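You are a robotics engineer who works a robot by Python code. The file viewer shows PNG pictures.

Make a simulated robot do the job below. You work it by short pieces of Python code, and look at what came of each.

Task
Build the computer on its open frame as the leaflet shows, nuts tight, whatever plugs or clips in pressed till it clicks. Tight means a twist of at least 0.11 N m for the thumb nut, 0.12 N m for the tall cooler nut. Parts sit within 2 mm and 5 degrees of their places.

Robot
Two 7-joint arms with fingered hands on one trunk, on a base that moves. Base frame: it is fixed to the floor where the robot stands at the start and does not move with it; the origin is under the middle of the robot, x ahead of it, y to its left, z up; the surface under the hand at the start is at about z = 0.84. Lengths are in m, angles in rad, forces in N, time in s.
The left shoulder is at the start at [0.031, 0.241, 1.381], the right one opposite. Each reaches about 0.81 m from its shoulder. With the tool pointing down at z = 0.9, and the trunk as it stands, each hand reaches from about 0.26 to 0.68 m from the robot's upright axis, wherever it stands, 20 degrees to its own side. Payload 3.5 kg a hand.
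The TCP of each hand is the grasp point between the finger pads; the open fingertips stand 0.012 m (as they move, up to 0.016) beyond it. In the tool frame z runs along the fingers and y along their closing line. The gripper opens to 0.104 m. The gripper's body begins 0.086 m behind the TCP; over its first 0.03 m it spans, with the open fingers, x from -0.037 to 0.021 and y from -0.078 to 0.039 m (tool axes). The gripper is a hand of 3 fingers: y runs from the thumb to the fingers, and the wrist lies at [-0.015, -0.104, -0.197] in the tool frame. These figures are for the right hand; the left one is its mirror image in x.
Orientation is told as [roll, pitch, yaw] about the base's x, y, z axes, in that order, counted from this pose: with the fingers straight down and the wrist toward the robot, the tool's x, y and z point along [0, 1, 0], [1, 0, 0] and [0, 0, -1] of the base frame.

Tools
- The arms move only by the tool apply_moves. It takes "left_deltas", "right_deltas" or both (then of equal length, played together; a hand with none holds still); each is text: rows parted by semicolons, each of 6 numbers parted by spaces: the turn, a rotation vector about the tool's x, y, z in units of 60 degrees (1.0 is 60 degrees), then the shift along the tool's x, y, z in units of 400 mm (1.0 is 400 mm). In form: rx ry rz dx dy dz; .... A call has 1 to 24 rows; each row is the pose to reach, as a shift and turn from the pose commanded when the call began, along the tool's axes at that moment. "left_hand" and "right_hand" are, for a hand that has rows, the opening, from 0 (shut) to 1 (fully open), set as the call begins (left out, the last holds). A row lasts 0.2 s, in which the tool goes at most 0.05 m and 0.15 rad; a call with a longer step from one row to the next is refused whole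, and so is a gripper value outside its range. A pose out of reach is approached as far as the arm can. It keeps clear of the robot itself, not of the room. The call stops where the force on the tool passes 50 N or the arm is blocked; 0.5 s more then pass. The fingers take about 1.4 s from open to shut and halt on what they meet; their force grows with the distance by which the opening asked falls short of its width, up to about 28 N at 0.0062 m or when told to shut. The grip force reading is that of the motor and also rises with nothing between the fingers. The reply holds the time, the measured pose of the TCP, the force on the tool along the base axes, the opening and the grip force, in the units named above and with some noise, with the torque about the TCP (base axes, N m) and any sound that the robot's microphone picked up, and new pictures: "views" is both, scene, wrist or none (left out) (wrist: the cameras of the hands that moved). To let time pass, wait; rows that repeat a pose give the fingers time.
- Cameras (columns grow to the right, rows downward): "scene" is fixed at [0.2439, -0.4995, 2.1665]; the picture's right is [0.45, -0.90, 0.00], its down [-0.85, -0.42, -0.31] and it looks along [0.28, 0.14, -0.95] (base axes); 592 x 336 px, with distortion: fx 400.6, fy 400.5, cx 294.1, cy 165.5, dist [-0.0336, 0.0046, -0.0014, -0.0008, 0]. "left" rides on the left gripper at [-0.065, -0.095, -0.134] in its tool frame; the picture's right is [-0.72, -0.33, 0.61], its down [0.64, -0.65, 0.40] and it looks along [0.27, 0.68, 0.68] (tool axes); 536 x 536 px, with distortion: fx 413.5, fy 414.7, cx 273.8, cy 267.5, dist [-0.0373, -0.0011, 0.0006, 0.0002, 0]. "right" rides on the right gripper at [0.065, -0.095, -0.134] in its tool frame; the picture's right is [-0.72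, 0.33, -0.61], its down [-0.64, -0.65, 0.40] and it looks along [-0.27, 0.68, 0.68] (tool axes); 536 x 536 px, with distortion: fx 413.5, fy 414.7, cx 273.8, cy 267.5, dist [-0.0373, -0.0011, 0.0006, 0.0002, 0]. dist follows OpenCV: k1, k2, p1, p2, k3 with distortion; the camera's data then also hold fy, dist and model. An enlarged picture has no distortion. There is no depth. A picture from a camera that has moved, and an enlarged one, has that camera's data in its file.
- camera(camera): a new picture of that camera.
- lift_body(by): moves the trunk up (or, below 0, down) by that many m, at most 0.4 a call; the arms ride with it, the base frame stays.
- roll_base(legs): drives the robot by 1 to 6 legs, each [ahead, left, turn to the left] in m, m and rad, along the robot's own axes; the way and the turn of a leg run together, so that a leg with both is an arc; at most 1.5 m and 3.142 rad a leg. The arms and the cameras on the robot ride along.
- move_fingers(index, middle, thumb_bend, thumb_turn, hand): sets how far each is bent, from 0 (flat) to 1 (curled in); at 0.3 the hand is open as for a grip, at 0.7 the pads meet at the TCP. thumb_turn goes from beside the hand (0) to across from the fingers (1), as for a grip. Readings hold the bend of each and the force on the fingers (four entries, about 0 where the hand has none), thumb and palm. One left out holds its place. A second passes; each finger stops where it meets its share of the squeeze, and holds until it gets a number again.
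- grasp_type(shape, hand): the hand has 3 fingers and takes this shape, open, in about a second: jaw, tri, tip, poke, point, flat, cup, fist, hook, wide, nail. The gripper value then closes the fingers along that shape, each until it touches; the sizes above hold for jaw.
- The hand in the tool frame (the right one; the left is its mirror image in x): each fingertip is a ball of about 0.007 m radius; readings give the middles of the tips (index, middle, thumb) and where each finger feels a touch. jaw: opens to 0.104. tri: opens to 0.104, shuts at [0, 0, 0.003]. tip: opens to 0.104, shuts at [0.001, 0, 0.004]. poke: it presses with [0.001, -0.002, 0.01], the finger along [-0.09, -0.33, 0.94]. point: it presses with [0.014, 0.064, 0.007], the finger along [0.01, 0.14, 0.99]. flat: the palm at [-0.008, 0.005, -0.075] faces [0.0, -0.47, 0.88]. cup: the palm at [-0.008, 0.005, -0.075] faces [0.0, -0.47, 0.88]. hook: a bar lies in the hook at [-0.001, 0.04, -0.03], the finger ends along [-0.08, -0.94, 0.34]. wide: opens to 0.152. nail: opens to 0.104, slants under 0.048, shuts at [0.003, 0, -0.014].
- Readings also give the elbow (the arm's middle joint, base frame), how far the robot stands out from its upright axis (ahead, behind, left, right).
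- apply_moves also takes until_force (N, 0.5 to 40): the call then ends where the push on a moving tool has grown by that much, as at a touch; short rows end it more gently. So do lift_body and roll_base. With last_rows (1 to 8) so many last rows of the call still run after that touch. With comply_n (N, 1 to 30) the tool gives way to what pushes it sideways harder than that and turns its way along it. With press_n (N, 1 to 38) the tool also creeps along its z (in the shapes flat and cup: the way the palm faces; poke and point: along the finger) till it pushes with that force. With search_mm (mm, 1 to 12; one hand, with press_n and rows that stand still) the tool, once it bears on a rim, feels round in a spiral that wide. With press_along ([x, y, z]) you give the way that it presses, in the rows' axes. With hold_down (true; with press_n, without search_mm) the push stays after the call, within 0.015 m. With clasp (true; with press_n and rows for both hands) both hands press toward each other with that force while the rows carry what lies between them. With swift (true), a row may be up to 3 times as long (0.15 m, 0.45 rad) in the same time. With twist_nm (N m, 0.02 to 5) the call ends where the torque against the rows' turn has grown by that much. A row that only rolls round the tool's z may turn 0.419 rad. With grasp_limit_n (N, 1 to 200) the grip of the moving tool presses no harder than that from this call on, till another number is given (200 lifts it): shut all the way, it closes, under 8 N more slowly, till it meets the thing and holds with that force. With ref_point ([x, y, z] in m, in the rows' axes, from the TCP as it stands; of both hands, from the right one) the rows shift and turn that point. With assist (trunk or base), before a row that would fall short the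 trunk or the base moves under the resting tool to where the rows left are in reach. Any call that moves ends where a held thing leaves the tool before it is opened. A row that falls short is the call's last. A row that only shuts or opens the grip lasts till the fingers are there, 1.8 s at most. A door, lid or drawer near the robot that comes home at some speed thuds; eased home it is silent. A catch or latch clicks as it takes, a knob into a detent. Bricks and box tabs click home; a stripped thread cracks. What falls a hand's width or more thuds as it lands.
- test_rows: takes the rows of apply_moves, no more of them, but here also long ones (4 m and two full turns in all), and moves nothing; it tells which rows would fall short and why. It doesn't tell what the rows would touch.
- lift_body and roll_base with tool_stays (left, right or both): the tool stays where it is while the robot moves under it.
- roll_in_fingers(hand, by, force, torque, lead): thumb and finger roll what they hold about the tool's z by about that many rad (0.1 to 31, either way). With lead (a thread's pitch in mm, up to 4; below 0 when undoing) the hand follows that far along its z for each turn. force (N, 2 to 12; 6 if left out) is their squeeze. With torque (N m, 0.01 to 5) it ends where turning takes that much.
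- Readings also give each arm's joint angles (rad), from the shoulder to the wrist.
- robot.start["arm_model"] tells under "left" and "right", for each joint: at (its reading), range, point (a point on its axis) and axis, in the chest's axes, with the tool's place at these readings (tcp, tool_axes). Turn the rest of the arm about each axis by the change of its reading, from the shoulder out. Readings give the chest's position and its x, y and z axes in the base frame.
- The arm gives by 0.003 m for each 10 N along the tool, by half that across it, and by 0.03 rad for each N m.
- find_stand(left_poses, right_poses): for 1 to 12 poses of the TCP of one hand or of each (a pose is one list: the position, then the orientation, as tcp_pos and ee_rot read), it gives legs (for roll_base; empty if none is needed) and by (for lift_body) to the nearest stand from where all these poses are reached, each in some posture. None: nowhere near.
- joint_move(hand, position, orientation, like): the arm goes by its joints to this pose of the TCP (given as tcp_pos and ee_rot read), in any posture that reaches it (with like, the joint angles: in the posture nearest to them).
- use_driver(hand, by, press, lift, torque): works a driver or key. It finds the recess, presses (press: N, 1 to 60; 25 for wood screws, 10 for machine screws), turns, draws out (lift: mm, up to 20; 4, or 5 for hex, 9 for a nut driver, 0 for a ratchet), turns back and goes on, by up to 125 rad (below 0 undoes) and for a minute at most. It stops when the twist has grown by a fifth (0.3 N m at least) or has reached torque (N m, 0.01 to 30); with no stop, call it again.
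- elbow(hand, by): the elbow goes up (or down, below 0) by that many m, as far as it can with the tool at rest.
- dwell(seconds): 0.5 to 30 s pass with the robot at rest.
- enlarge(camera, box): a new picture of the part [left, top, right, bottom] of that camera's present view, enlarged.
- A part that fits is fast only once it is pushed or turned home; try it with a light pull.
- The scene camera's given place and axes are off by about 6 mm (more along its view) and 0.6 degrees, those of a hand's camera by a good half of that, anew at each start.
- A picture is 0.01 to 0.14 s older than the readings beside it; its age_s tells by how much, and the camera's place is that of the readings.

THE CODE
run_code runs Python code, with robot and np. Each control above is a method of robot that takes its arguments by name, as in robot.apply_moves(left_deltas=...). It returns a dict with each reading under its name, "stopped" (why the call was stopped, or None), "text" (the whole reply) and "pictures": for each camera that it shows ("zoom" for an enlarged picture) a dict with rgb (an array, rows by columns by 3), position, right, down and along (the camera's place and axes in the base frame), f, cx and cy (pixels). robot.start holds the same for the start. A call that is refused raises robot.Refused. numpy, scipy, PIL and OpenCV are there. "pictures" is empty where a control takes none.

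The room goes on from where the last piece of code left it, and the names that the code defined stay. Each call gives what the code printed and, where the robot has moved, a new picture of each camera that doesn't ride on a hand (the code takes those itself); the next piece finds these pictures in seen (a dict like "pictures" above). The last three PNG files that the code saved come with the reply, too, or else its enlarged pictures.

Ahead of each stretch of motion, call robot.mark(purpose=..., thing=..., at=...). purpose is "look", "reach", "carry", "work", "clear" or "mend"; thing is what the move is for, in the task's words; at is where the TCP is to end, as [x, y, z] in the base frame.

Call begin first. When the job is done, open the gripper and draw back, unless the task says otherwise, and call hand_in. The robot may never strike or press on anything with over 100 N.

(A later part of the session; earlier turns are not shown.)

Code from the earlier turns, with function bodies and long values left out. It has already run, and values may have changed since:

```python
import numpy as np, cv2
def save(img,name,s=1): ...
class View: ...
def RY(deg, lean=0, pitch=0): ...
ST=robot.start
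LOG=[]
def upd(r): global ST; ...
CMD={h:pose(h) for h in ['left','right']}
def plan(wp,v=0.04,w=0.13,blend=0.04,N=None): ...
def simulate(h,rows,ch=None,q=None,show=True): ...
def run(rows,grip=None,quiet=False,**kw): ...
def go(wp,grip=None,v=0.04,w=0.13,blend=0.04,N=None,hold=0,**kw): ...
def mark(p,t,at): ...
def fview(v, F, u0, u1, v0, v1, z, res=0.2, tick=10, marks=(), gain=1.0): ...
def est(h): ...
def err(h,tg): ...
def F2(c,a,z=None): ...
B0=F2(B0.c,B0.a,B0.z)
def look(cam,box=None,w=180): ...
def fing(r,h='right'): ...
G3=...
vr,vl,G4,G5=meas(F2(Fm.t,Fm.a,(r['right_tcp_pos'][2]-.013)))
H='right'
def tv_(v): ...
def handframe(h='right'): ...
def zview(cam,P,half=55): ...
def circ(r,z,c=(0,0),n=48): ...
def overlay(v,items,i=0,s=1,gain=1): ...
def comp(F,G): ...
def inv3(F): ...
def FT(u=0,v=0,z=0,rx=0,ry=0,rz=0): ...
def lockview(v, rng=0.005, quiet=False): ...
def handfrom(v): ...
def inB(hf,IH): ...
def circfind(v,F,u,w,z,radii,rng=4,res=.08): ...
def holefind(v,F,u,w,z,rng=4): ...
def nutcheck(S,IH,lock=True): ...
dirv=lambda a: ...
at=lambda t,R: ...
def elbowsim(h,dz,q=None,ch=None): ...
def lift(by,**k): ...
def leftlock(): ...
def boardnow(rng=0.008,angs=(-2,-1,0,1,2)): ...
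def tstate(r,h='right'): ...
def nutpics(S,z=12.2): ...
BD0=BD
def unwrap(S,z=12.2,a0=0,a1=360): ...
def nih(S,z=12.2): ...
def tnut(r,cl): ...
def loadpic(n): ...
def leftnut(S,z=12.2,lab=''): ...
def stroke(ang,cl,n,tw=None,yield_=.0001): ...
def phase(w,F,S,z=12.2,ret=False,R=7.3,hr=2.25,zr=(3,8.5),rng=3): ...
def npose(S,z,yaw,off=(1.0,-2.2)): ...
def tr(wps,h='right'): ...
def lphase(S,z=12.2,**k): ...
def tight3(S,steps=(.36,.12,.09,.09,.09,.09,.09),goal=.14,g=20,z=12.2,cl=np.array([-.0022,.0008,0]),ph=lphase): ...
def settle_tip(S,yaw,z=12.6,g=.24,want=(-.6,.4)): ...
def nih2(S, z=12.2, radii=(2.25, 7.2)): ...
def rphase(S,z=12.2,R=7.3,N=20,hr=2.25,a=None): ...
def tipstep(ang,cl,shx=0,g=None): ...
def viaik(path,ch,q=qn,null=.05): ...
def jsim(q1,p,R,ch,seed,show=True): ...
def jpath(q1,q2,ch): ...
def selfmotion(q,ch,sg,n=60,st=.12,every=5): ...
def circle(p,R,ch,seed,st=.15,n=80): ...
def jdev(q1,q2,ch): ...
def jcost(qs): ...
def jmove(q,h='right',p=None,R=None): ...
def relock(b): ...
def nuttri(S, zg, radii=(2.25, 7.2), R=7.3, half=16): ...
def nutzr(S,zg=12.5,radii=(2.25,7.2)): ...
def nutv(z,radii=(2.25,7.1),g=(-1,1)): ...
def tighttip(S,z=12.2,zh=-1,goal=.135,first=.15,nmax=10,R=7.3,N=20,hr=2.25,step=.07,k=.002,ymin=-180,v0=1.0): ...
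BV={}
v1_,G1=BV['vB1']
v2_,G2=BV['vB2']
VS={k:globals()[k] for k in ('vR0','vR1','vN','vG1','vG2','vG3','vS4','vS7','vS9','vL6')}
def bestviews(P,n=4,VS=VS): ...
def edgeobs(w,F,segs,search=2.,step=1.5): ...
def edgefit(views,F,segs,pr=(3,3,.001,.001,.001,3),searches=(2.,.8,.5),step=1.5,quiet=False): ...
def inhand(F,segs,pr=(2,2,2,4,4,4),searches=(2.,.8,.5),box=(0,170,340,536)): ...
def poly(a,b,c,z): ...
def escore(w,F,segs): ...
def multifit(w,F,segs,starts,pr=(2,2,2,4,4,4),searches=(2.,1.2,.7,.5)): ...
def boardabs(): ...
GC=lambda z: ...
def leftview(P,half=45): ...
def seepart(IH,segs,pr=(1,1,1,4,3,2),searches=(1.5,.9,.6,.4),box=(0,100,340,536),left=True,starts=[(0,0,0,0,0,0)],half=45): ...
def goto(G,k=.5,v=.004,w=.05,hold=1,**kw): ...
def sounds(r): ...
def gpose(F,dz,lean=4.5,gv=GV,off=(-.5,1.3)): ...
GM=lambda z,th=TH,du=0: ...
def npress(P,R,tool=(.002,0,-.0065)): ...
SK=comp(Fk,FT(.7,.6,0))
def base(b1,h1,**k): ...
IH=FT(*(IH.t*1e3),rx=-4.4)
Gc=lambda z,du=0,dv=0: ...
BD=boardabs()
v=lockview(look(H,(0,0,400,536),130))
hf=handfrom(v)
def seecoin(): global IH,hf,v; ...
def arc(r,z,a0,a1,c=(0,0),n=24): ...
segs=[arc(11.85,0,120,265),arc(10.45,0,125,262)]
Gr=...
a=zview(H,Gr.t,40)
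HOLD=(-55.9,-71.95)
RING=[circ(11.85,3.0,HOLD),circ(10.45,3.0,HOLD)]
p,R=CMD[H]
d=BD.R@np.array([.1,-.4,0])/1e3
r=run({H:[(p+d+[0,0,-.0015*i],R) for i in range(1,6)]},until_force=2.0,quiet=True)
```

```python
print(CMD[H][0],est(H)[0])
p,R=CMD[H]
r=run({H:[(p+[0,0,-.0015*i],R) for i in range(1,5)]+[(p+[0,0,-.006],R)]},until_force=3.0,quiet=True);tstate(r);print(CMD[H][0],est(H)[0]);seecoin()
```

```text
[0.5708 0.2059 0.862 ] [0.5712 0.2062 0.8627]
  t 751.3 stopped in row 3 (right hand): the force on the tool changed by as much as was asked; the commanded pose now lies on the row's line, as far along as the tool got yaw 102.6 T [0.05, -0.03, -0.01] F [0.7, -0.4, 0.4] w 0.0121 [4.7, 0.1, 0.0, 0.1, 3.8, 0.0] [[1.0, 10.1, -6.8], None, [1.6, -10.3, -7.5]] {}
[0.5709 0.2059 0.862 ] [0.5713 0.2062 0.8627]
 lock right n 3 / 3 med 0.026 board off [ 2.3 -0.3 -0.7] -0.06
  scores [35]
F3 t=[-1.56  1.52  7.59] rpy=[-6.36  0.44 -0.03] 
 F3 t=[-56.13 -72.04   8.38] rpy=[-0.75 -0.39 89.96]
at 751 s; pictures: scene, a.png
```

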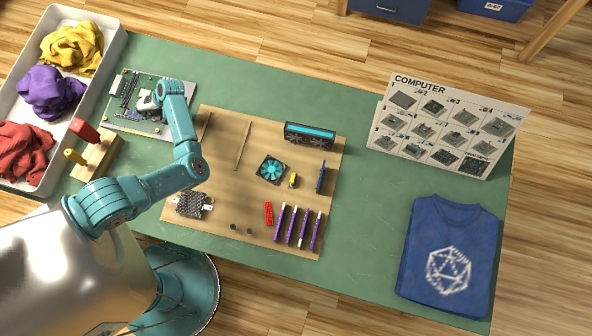

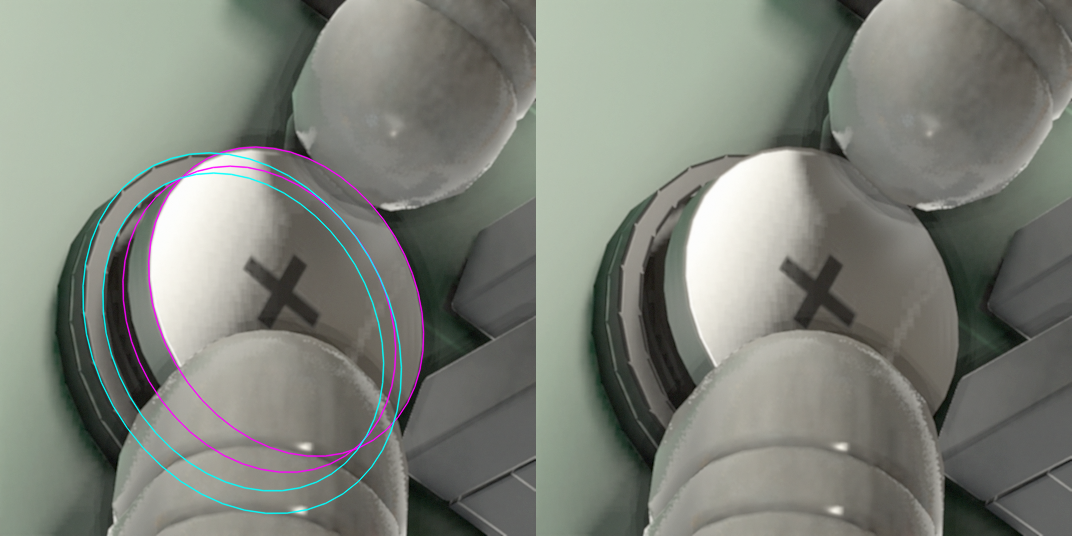

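```python
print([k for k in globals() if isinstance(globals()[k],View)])
print(B0,BD0,G1,G2,G3,G4,G5)
Pq=B0.mm(-56,-72,3);print(bestviews(Pq,6))
o=[]
for s,k,_ in bestviews(Pq,3):
    o.append(fview(VS[k],B0,-80,-30,-95,-35,3.0,res=.11,tick=10,gain=1.6,marks=[(-56,-72,12)]))
save(np.hstack(o),'a.png')
a=zview(H,hf.t,110);save(cv2.resize(overlay(a,[],gain=1.7),None,fx=2,fy=2),'b.png')
```

```text
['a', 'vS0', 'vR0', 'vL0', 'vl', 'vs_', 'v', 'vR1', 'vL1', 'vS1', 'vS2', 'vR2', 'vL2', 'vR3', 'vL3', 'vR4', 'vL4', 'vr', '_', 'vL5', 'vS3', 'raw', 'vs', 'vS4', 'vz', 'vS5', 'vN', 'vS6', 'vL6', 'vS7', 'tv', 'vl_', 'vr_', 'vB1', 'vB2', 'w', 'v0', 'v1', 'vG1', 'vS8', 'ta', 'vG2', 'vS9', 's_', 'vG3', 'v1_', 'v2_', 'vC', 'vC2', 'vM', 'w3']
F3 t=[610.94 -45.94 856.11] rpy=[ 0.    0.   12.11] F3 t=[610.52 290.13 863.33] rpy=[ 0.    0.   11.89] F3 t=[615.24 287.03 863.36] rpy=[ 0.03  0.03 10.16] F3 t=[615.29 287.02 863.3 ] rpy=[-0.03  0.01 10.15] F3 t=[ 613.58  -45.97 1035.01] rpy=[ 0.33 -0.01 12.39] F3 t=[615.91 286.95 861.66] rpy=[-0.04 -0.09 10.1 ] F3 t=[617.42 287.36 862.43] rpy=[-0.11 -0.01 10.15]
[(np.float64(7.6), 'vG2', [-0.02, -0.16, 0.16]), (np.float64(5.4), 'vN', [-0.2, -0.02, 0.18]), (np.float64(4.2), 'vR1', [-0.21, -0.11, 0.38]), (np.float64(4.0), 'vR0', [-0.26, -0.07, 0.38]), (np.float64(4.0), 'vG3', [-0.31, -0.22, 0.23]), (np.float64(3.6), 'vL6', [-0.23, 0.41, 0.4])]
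at 751 s; pictures: a.png, b.png
```

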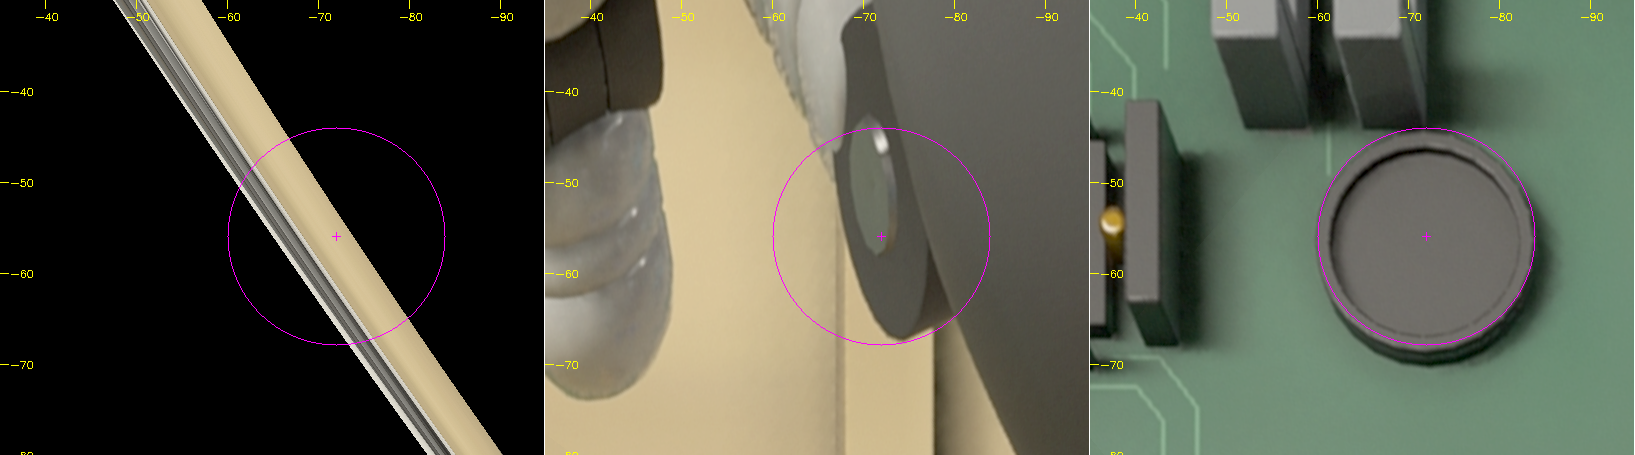

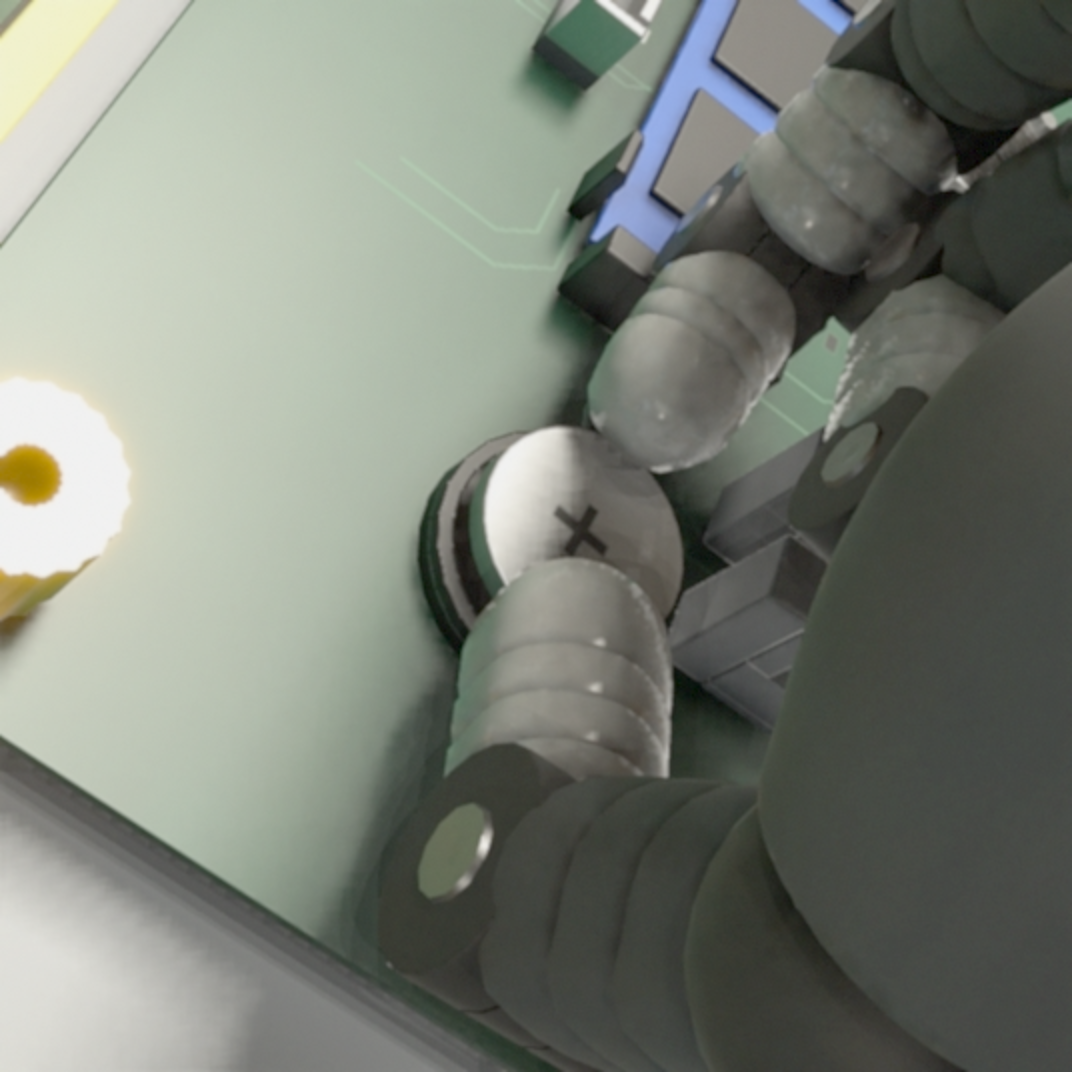

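```python
a.d=v.d;p=a.fixed()[0]
def ray(p,px,py):
    d=p['along']+p['right']*(px-p['cx'])/p['f']+p['down']*(py-p['cy'])/p['f'];return p['position'],d/np.linalg.norm(d)
def hit(p,px,py,F,ax,val):
    o,d=ray(p,px,py);o=F.inv(o)*1e3;d=F.R.T@d;return o+d*(val-o[ax])/d[ax]
for nm,(px,py),xs in(('idxDIP',(712,200),(8,10.5,13)),('idxDIPlow',(657,268),(8,10.5,13)),('midpin',(852,458),(-4,-8,-12)),('midlow',(800,525),(-4,-8,-12)),('thumbpin',(456,852),(8,11,14))):
    for x in xs:
        h_=hit(p,px/2,py/2,hf,1,x);print(nm,x,np.round(h_,1),np.round(BD.inv(hf(*h_/1e3))*1e3,1))
print(np.round(hit(p,620/2,228/2,BD,2,9),1),np.round(hit(p,790/2,535/2,BD,2,16),1),np.round(hit(p,672/2,662/2,BD,2,-.7),1))
```

```text
idxDIP 8 [29.7  8.  17.2] [-61.6 -40.9  19.1]
idxDIP 10.5 [24.3 10.5 22.4] [-63.6 -46.4  24.3]
idxDIP 13 [18.9 13.  27.5] [-65.6 -51.9  29.6]
idxDIPlow 8 [23.1  8.  12.4] [-62.1 -47.4  14.2]
idxDIPlow 10.5 [18.  10.5 17.8] [-64.1 -52.6  19.7]
idxDIPlow 13 [12.9 13.  23.1] [-66.  -57.8  25.1]
midpin -4 [ 1. -4. 34.] [-48.1 -69.9  34.2]
midpin -8 [ 6.5 -8.  28.1] [-44.6 -64.3  28. ]
midpin -12 [ 12.1 -12.   22.3] [-41.2 -58.6  21.9]
midlow -4 [-4.4 -4.  30.1] [-48.4 -75.2  30.2]
midlow -8 [ 0.9 -8.  24. ] [-45.1 -69.9  23.8]
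midlow -12 [  6.1 -12.   17.9] [-41.7 -64.5  17.4]
thumbpin 8 [-38.9   8.   21.5] [ -61.3 -109.6   22.3]
thumbpin 11 [-41.9  11.   27.4] [ -63.7 -112.6   28.4]
thumbpin 14 [-44.9  14.   33.3] [ -66.1 -115.7   34.6]
[-65.3 -41.3   9. ] [-41.5 -64.9  16. ] [-40.  -71.3  -0.7]
at 751 s; pictures: none, as the robot has not moved
```

```python
r=run({H:[CMD[H]]*4},press_n=3,quiet=True);tstate(r);fing(r);print(sounds(r));print(CMD[H][0],est(H)[0]);seecoin()
```

```text
t 752.6 None yaw 102.6 T [0.07, 0.04, -0.03] F [0.5, 0.4, 2.7] w 0.0125 [9.7, 0.1, 0.0, 0.0, 6.9, 0.1] [[2.2, 9.8, -7.0], None, [1.9, -11.5, -6.8]] {}
    [0.73, 0.98, 0.5, 1.0] [[0.0027, 0.0127, -0.0124], [-0.0086, -0.0034, -0.0546], [0.002, -0.0159, -0.0146]] [9.7, 0.1, 0.0, 0.0, 6.9, 0.1] [[0.0022, 0.0098, -0.007], None, [0.0019, -0.0115, -0.0068]]
[]
[0.5722 0.2063 0.8625] [0.5717 0.2068 0.8623]
 lock right n 3 / 3 med 0.068 board off [ 2.   0.  -1.8] -0.03
  scores [36]
F3 t=[-1.66  1.68  7.56] rpy=[-6.73 -0.46  0.07] 
 F3 t=[-56.28 -71.83   7.88] rpy=[-1.19 -1.36 89.85]
at 753 s; pictures: scene, a.png
```

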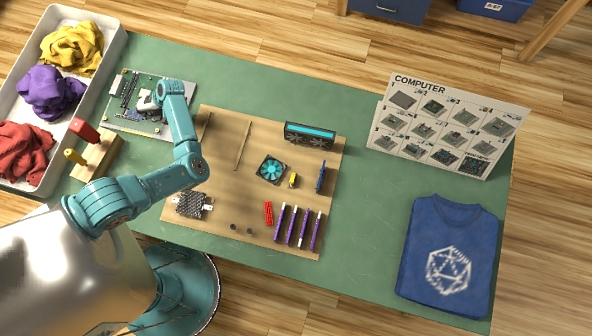

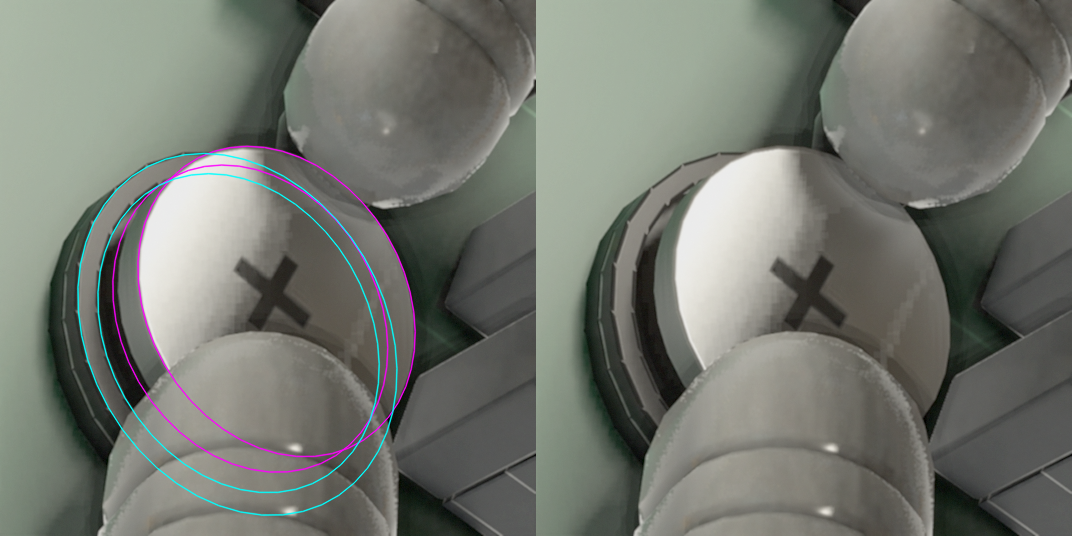

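```python
p,R=CMD[H];d=BD.R@np.array([-.5,-1.6,0])/1e3
r=run({H:[(p+d*s,R) for s in(.5,1,1,1)]},press_n=1.8,quiet=True);tstate(r);fing(r);print(sounds(r));print(CMD[H][0],est(H)[0]);seecoin()
```

```text
t 753.6 None yaw 102.6 T [0.05, 0.03, 0.0] F [0.9, 1.0, 1.5] w 0.0127 [8.4, 0.1, 0.0, 0.0, 5.3, 0.1] [[1.4, 8.6, -6.4], None, [1.2, -11.1, -6.9]] {}
    [0.73, 0.99, 0.5, 1.0] [[0.0027, 0.0127, -0.0124], [-0.009, -0.0028, -0.0574], [0.002, -0.0159, -0.0146]] [8.4, 0.1, 0.0, 0.0, 5.3, 0.1] [[0.0014, 0.0086, -0.0064], None, [0.0012, -0.0111, -0.0069]]
[]
[0.5705 0.2058 0.8627] [0.5705 0.2056 0.863 ]
 lock right n 3 / 3 med 0.027 board off [ 1.6  0.4 -0.4] -0.06
  scores [35]
F3 t=[-1.25  1.37  7.61] rpy=[-6.11 -0.53  0.08] 
 F3 t=[-56.79 -73.26   7.89] rpy=[-0.5  -1.43 89.96]
at 754 s; pictures: scene, a.png
```

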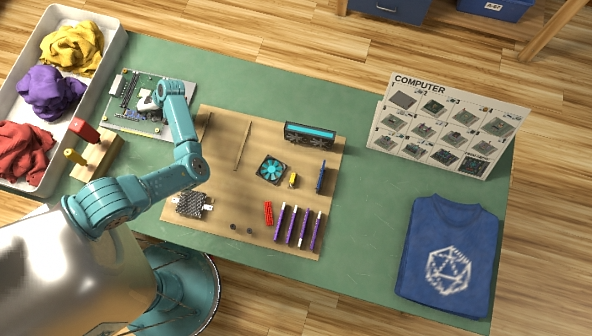

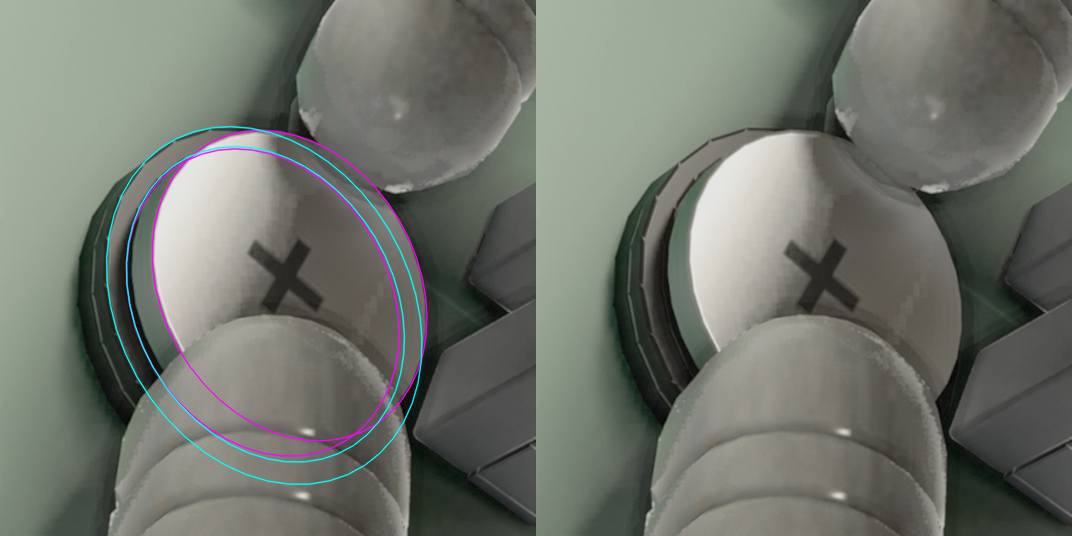

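```python
r=run({H:[CMD[H]]*3},grip={H:.185},quiet=True);tstate(r);fing(r);print(sounds(r))
def ringview():
    global v,hf
    v=lockview(look(H,(0,0,400,536),130));hf=handfrom(v)
    G=multifit([v],comp(BD,FT(*HOLD,4.8,rz=90)),[circ(10,0)],[(0,0,0,0,0,0),(0,0,1,0,0,0),(0,0,-1,0,0,0)],(.3,.3,2,4,4,.01),(1.,.7,.5,.4));print(comp(inv3(BD),G),'hand',comp(inv3(BD),hf))
    a=zview(H,G.t,40);a.d=v.d;save(np.hstack([overlay(a,[(G,[circ(10,0)]),(BD,RING)],gain=1.6),overlay(a,[],gain=1.6)]),'a.png')
ringview()
```

```text
t 755.1 None yaw 102.6 T [0.02, -0.01, -0.02] F [-0.1, -0.9, 1.6] w 0.02 [1.6, 0.0, 0.0, 0.0, 0.0, 0.0] [[1.6, 27.8, -9.7], None, None] {}
    [0.72, 0.99, 0.5, 1.0] [[0.0026, 0.0173, -0.0144], [-0.009, -0.0028, -0.0574], [0.0024, -0.0191, -0.0142]] [1.6, 0.0, 0.0, 0.0, 0.0, 0.0] [[0.0016, 0.0278, -0.0097], None, None]
[]
 lock right n 3 / 3 med 0.035 board off [ 2.2 -0.8 -0.8] -0.07
  scores [40, 40, 16]
F3 t=[-55.84 -72.07   5.81] rpy=[-0.43 -0.56 90.  ] hand F3 t=[-56.13 -72.62  -0.19] rpy=[ 5.57 -0.81 89.87]
at 755 s; pictures: scene, a.png
```

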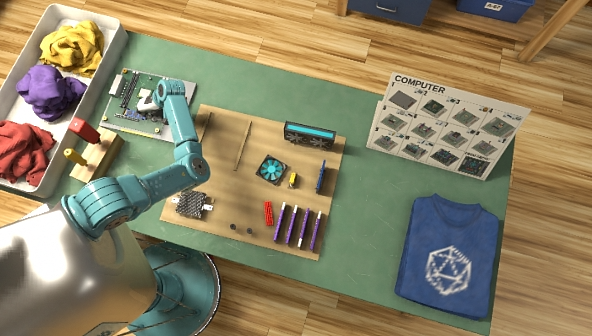

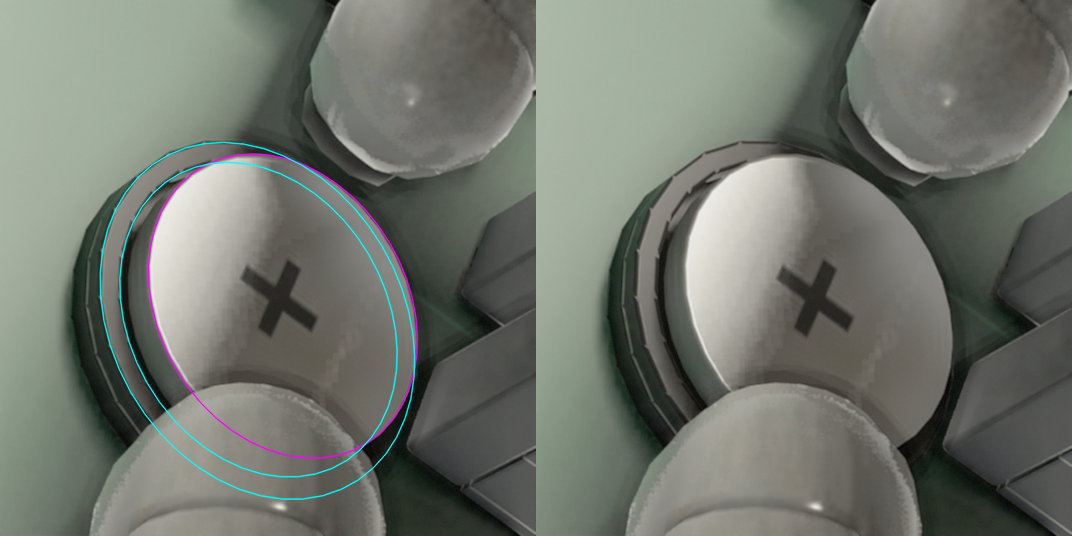

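```python
mark('work','coin cell',BD.mm(*HOLD,-2))
p,R=CMD[H]
r=run({H:[(p+[0,0,.004],R)]},quiet=True)
P,R2=npress(BD.mm(*HOLD,9),R,tool=(.002,-.0005,-.0065));P=P-(hf.t-est(H)[0]+[0,0,.004])*[1,1,0]*0
r=run({H:[(P,R)]*2},grip={H:0.02},grasp_limit_n=200,quiet=True);tstate(r);fing(r);ringview()
```

```text
t 756.7 None yaw 102.7 T [0.0, 0.02, 0.0] F [0.2, -0.9, -0.5] w 0.0061 [0.0, 0.0, 0.0, 0.0, 0.0, 0.0] [] {}
    [0.75, 0.93, 0.5, 1.0] [[0.0029, 0.0098, -0.0133], [-0.009, -0.0035, -0.0471], [0.0028, -0.0112, -0.0145]] [0.0, 0.0, 0.0, 0.0, 0.0, 0.0] None
 lock right n 3 / 3 med 0.046 board off [ 2.4 -0.2 -1.1] -0.07
  scores [25, 24, 23]
F3 t=[-55.8  -72.01   5.54] rpy=[-0.73 -0.1  90.  ] hand F3 t=[-57.02 -71.55   3.68] rpy=[ 5.55 -0.81 89.89]
at 757 s; pictures: scene, a.png
```

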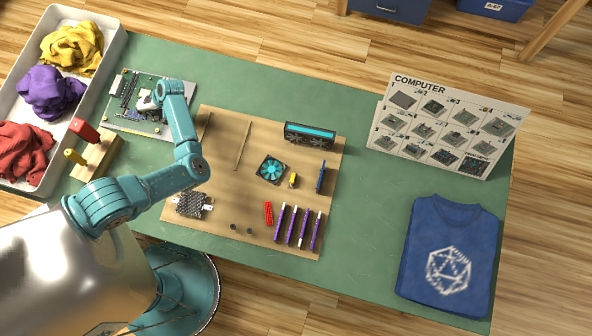

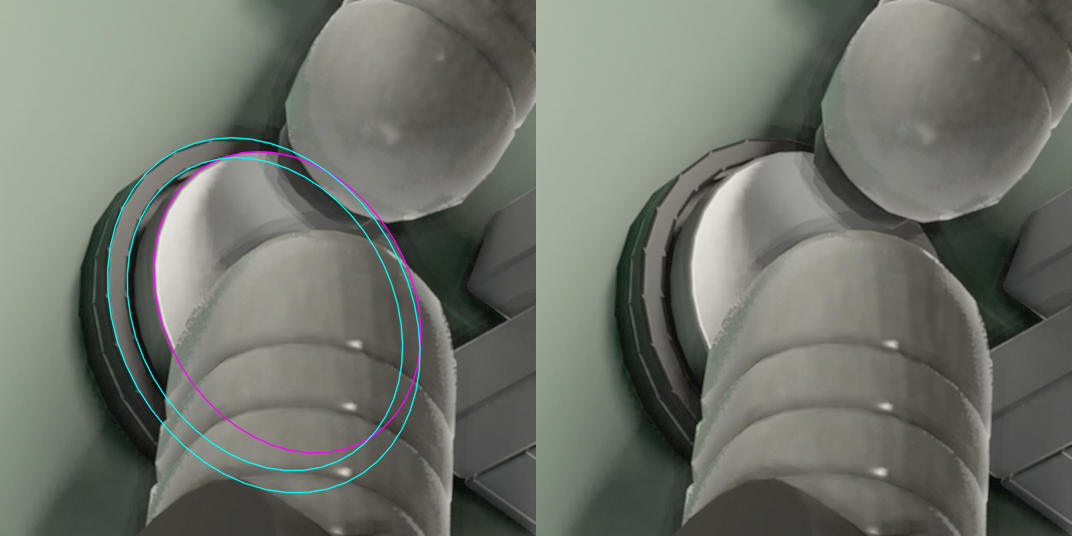

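```python
p,R=CMD[H];d=BD.R@np.array([1.5,-.3,0])/1e3
r=run({H:[(p+d+[0,0,-.002*i],R) for i in range(1,8)]},until_force=10,quiet=True);tstate(r);fing(r);print(sounds(r));ringview()
```

```text
t 758.6 stopped in row 7 (right hand): the force on the tool changed by as much as was asked; the commanded pose now lies on the row's line, as far along as the tool got yaw 102.3 T [0.08, 0.0, 0.0] F [-0.4, -1.0, 4.4] w 0.0019 [3.5, 0.1, 0.1, 0.0, 1.4, 0.0] [[0.4, 29.6, -14.0], None, [-1.7, -3.6, -7.6]] {'heard': 'snap'}
    [0.75, 0.93, 0.5, 1.0] [[0.0034, 0.0076, -0.0133], [-0.0071, -0.0039, -0.0475], [0.002, -0.0089, -0.0157]] [3.5, 0.1, 0.1, 0.0, 1.4, 0.0] [[0.0004, 0.0296, -0.014], None, [-0.0017, -0.0036, -0.0076]]
['heard: snap', "stopped in row 7 (right hand): the force on the tool changed by as much as was asked; the commanded pose now lies on the row's line, as far along as the tool got"]
 lock right n 3 / 3 med 0.026 board off [ 2.   0.2 -1.2] -0.06
  scores [28, 28, 26]
F3 t=[-55.93 -71.89   4.71] rpy=[-0.08 -0.6  90.  ] hand F3 t=[-54.65 -72.51  -0.67] rpy=[ 5.37 -1.37 89.76]
at 759 s; pictures: scene, a.png
```

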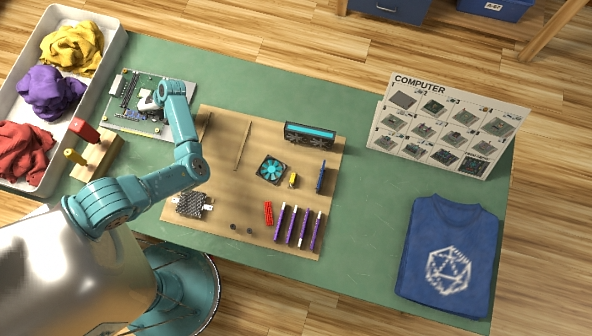

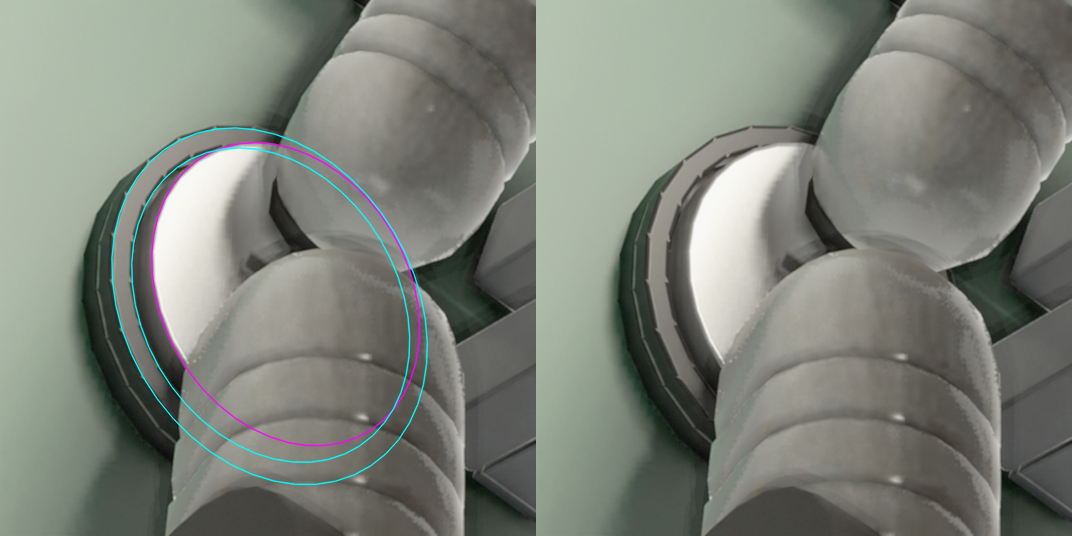

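```python
print([(x.get('time'),x.get('heard')) for x in LOG if isinstance(x,dict) and x.get('heard')], type(LOG[0]),len(LOG))
SKp=F2(SK.t,-57);GVS=8.5
def tgrip(F,gv,dz,lean=0,pitch=0,x=1.0,zt=3.5):
    # tip shape: ball centres at F.mm(0,gv,dz)
    R=RY(F.a,lean,pitch);return (F.mm(0,gv,dz)-R@np.array([x,0,zt])/1e3,R)
P,R=tgrip(SKp,GVS,72,0,2);p0,R0=CMD[H]
wps=[(p0+[0,0,.05],R0),(np.array([.57,.08,.96]),RY(65,2,2)),(np.array([.53,-.18,.97]),RY(-20,0,4)),(P,R)]
rows=plan({H:wps},.045,.14,.04);q=simulate(H,rows[H]);tr(rows[H][:24]);simulate(H,[tgrip(SKp,GVS,z,0,2) for z in(50,25,0)],q=q)
```

```text
[(303.3, 'thud'), (758.6, 'snap')] <class 'dict'> 290
right rows 23 err 0.0000 margin 0.10 clear 0.104 tab row 0 elbow [ 0.1302 -0.17    1.0535] q [-0.52 -0.23  1.5   2.28  0.17 -1.5   0.76]
every row is in reach
right rows 3 err 0.0000 margin 0.12 clear 0.046 ram row 2 elbow [ 0.126  -0.1454  1.0448] q [-0.45 -0.28  1.43  2.08  0.06 -1.26  0.76]
at 759 s; pictures: scene
```

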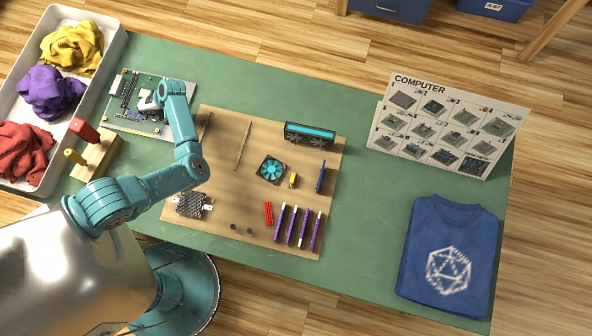

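```python
mark('reach','M.2 heat sink',tgrip(SKp,GVS,0,0,2)[0])
wps=[(p0+[0,0,.05],R0),(np.array([.59,.08,.95]),RY(65,2,2)),(np.array([.56,-.19,.95]),RY(-15,0,4)),(P,R)]
r=go({H:wps},v=.045,w=.14,blend=.04);print(sounds(r))
if r['stopped'] and 'left the tool' in r['stopped']: print('again')
elif not r['stopped']:
    r=upd(robot.grasp_type(shape='tip',hand=H));fing(r);print(r['right_joint angles'])
    v=look(H,(0,0,536,536),130);VS['vK1']=v
    save(fview(v,SKp,-50,70,-70,70,0,res=.15,gain=1.3,marks=[(0,0,11,40)]),'a.png');save(v.fixed()[0]['rgb'],'b.png')
```

```text
t 763.7 stopped None {}
  right [ 0.4613 -0.3066  0.9372] [ -0.5   1.3 -56.6] F [0.4, -0.5, -0.2] T [-0.02, -0.01, 0.03] w 0.0033 g 0.2 el [0.1168, -0.2401, 1.1139]
[]
    [0.31, 0.93, 0.32, 0.97] [[0.0005, 0.058, 0.0037], [-0.0071, -0.0039, -0.0475], [0.0005, -0.0574, 0.0032]] [0.0, 0.0, 0.0, 0.0, 0.1, 0.0] None
[-0.829, -0.155, 1.271, 2.292, 0.257, -1.449, 1.077]
at 765 s; pictures: scene, a.png, b.png
```

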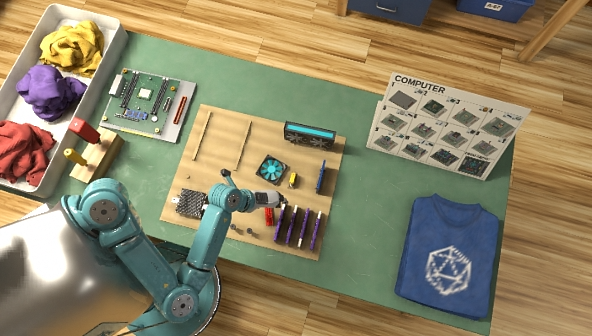

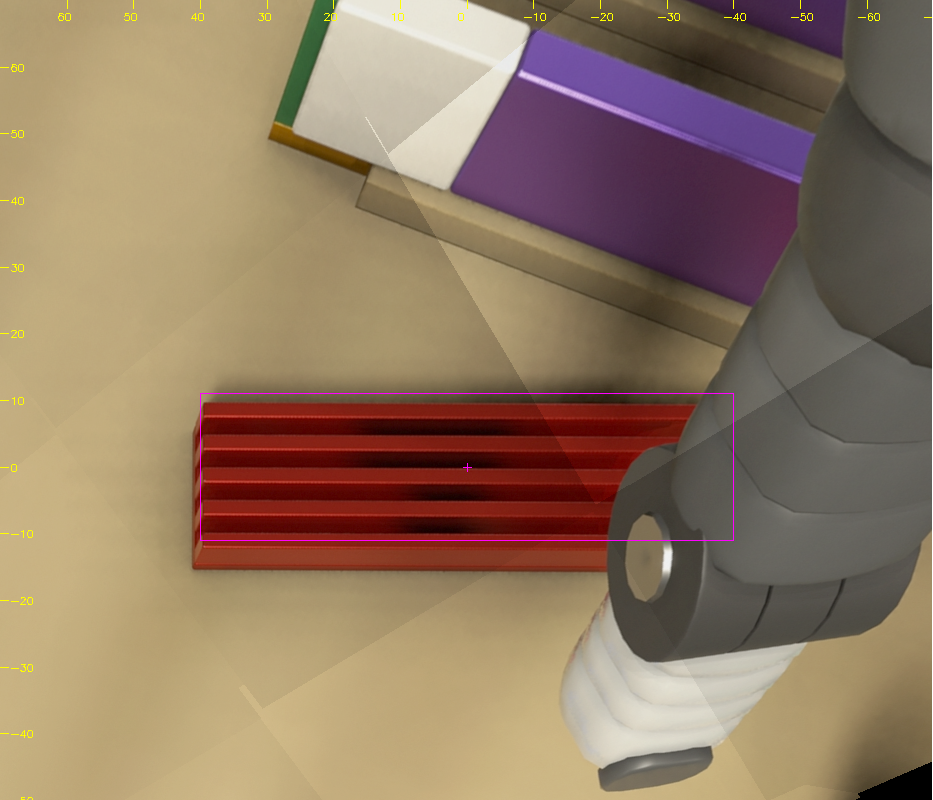

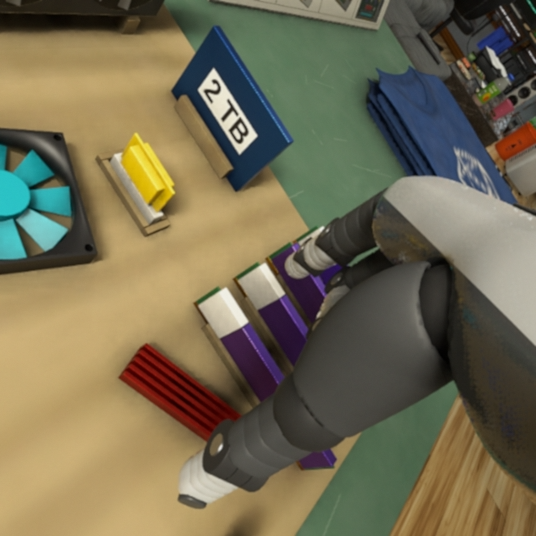

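```python
def seg(a,b): return np.array([a,b],float)
SKM=[seg((11,40,0),(11,-40,0)),seg((-11,40,0),(-11,-40,0))]+[seg((c+s,38,0),(c+s,-38,0)) for c in(-10,-5,0,5,10) for s in(-1,1) if abs(c+s)<11]+[seg((c-1,e,0),(c+1,e,0)) for c in(-10,-5,0,5,10) for e in(-40,40)]
G=multifit([VS['vK1'],VS['vG3'],VS['vR1']],SKp,SKM,[(0,0,0,0,0,0),(-.6,0,-1.5,0,0,0),(-1,0,0,0,0,0),(-.5,0,-2.5,0,0,0)],(2,2,2,.01,.01,1),(1.,.7,.5,.4));print(comp(inv3(SKp),G))
save(np.vstack([fview(VS[k],G,-20,20,-50,50,0,res=.08,gain=1.5,marks=[(0,0,11,40)]) for k in('vK1','vR1')]),'a.png')
print([G.inv(VS[k].pose()[0]) for k in('vK1','vR1')])
```

```text
scores [897, 777, 766, 760]
F3 t=[ 0.3  -0.03  0.13] rpy=[-0.   0.  -0.4]
[array([-0.0933,  0.078 ,  0.2214]), array([-0.1115, -0.0351,  0.3829])]
at 765 s; pictures: a.png
```

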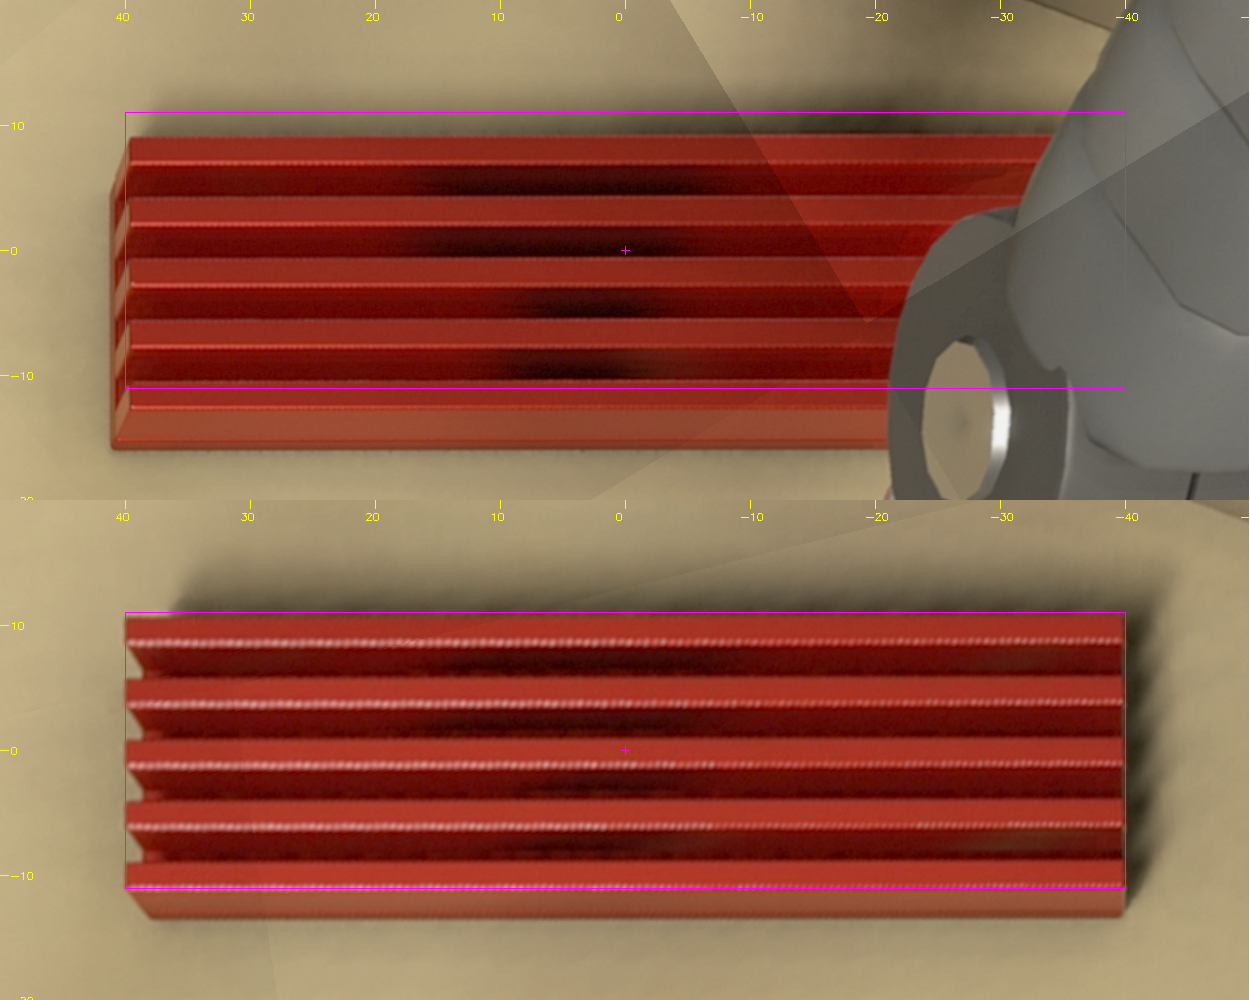

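```python
G=multifit([VS['vK1']],F2(G.mm(-1.8,0,0),G.a,.8546),SKM,[(0,0,0,0,0,0),(-.4,0,0,0,0,0),(.4,0,0,0,0,0)],(1,1,.01,.01,.01,1),(.7,.5,.4));SKp=F2(G.t,G.a);print(SKp)
P,R=tgrip(SKp,GVS,15,0,2)
r=go({H:[(P+[0,0,.03],R),(P,R)]},grip={H:.29},N=8,hold=1);fing(r);err(H,CMD[H])
v=look(H,(0,150,340,536),110);hf=handframe()
G=multifit([v],SKp,SKM,[(0,0,0,0,0,0),(-1,0,0,0,0,0),(1,0,0,0,0,0),(0,1,0,0,0,0),(0,-1,0,0,0,0)],(2,2,.01,.01,.01,1),(.9,.6,.4));print(comp(inv3(SKp),G),comp(inv3(hf),G))
a=zview(H,G.t,110);save(overlay(a,[(G,SKM)],s=2,gain=1.3),'a.png')
```

```text
scores [210, 187, 184]
F3 t=[ 450.61 -308.5   854.6 ] rpy=[  0.     0.   -57.24]
t 766.6 stopped None {}
  right [ 0.4605 -0.3052  0.8788] [ -0.5   1.3 -56.6] F [-0.4, -0.1, -0.4] T [0.03, 0.03, -0.02] w 0.026 g 0.0 el [0.1251, -0.2654, 1.1379]
    [0.58, 0.93, 0.59, 1.0] [[0.0009, 0.0209, 0.0042], [-0.0091, -0.004, -0.0464], [0.0002, -0.0216, 0.003]] [0.0, 0.1, 0.0, 0.0, 0.0, 0.0] None
  err right [  3.6  -0.3   6.1 -13.5   0.3  11.5]
  scores [177, 96, 94, 91, 75]
F3 t=[ 0.77  0.01 -0.  ] rpy=[-0.    0.   -0.14] F3 t=[ -1.07 -10.21 -24.7 ] rpy=[ 0.45 -1.36 -0.8 ]
at 767 s; pictures: scene, a.png
```

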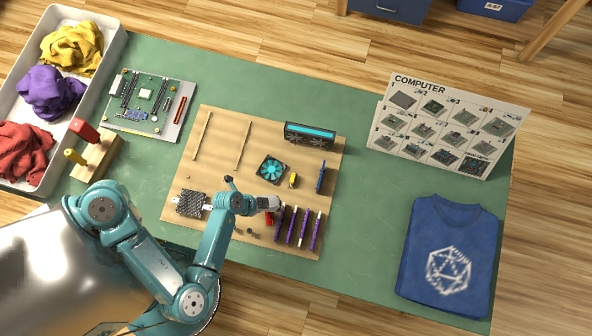

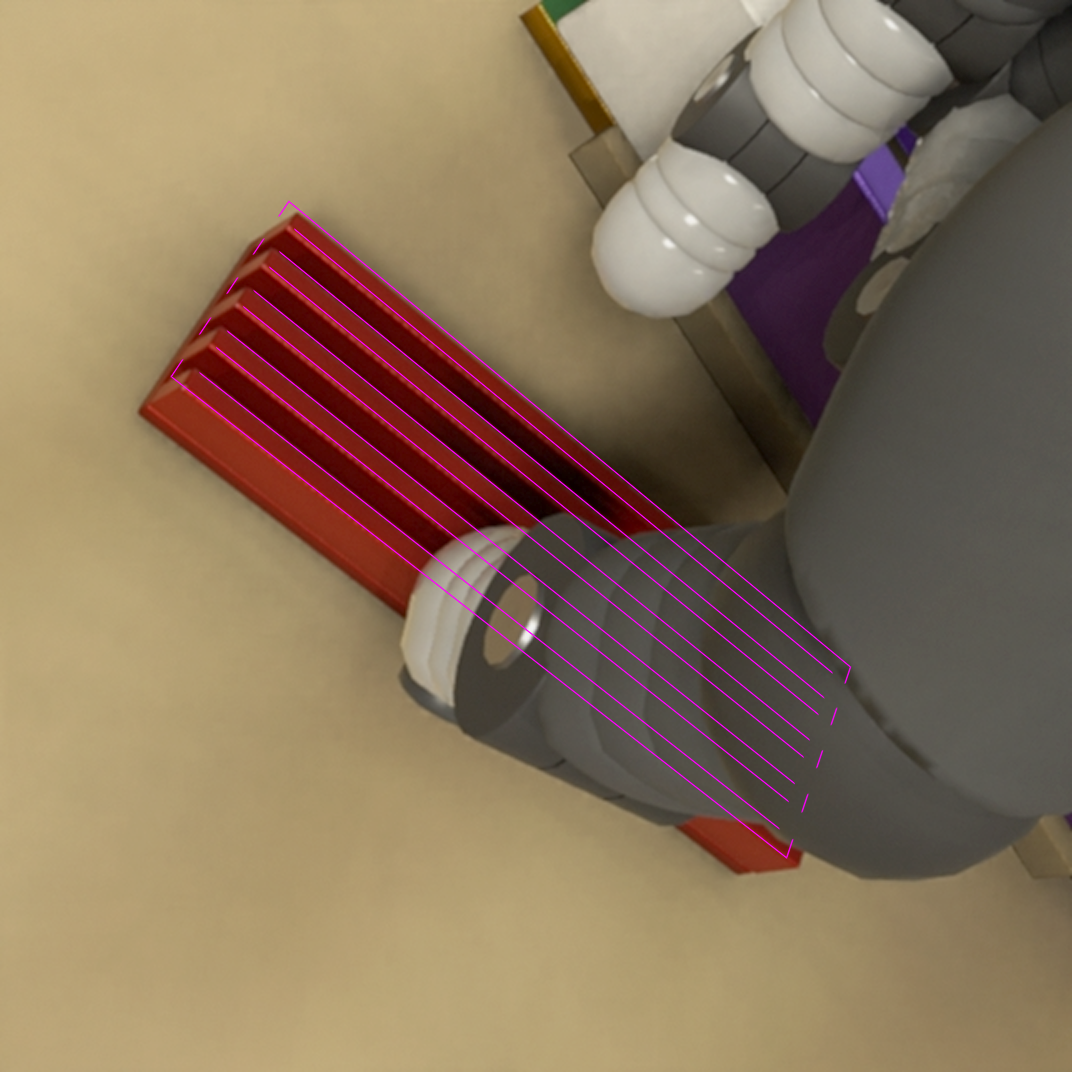

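```python
FC=(-9.8,-4.9,0,4.9,9.8)
SKM=[seg((c+s,39,0),(c+s,-39,0)) for c in FC for s in(-1.2,1.2)]+[seg((c-1.1,e,0),(c+1.1,e,0)) for c in FC for e in(-40,40)]+[seg((-11,39,-9),(-11,-39,-9)),seg((-11,40,-9),(11,40,-9))]
G=multifit([v],G,SKM,[(0,0,0,0,0,0),(-.5,-.6,0,0,0,0),(0,0,-1,0,0,0),(0,0,1,0,0,0)],(1,1,1,.01,.01,1),(.7,.5,.3));print(G,comp(inv3(hf),G))
save(overlay(a,[(G,SKM)],s=2,gain=1.3),'a.png');print(ST['right_joint angles'],est(H)[0]-CMD[H][0])
tr([(CMD[H][0]+[0,0,-.015],CMD[H][1])])
```

```text
scores [269, 268, 261, 260]
F3 t=[ 449.86 -309.15  855.33] rpy=[ -0.     0.   -57.35] F3 t=[ -1.72 -11.2  -23.99] rpy=[ 0.45 -1.36 -0.77]
[-0.967, -0.082, 1.009, 2.147, 0.175, -1.251, 1.337] [ 0.0036 -0.0003  0.0061]
every row is in reach
at 767 s; pictures: scene, a.png
```

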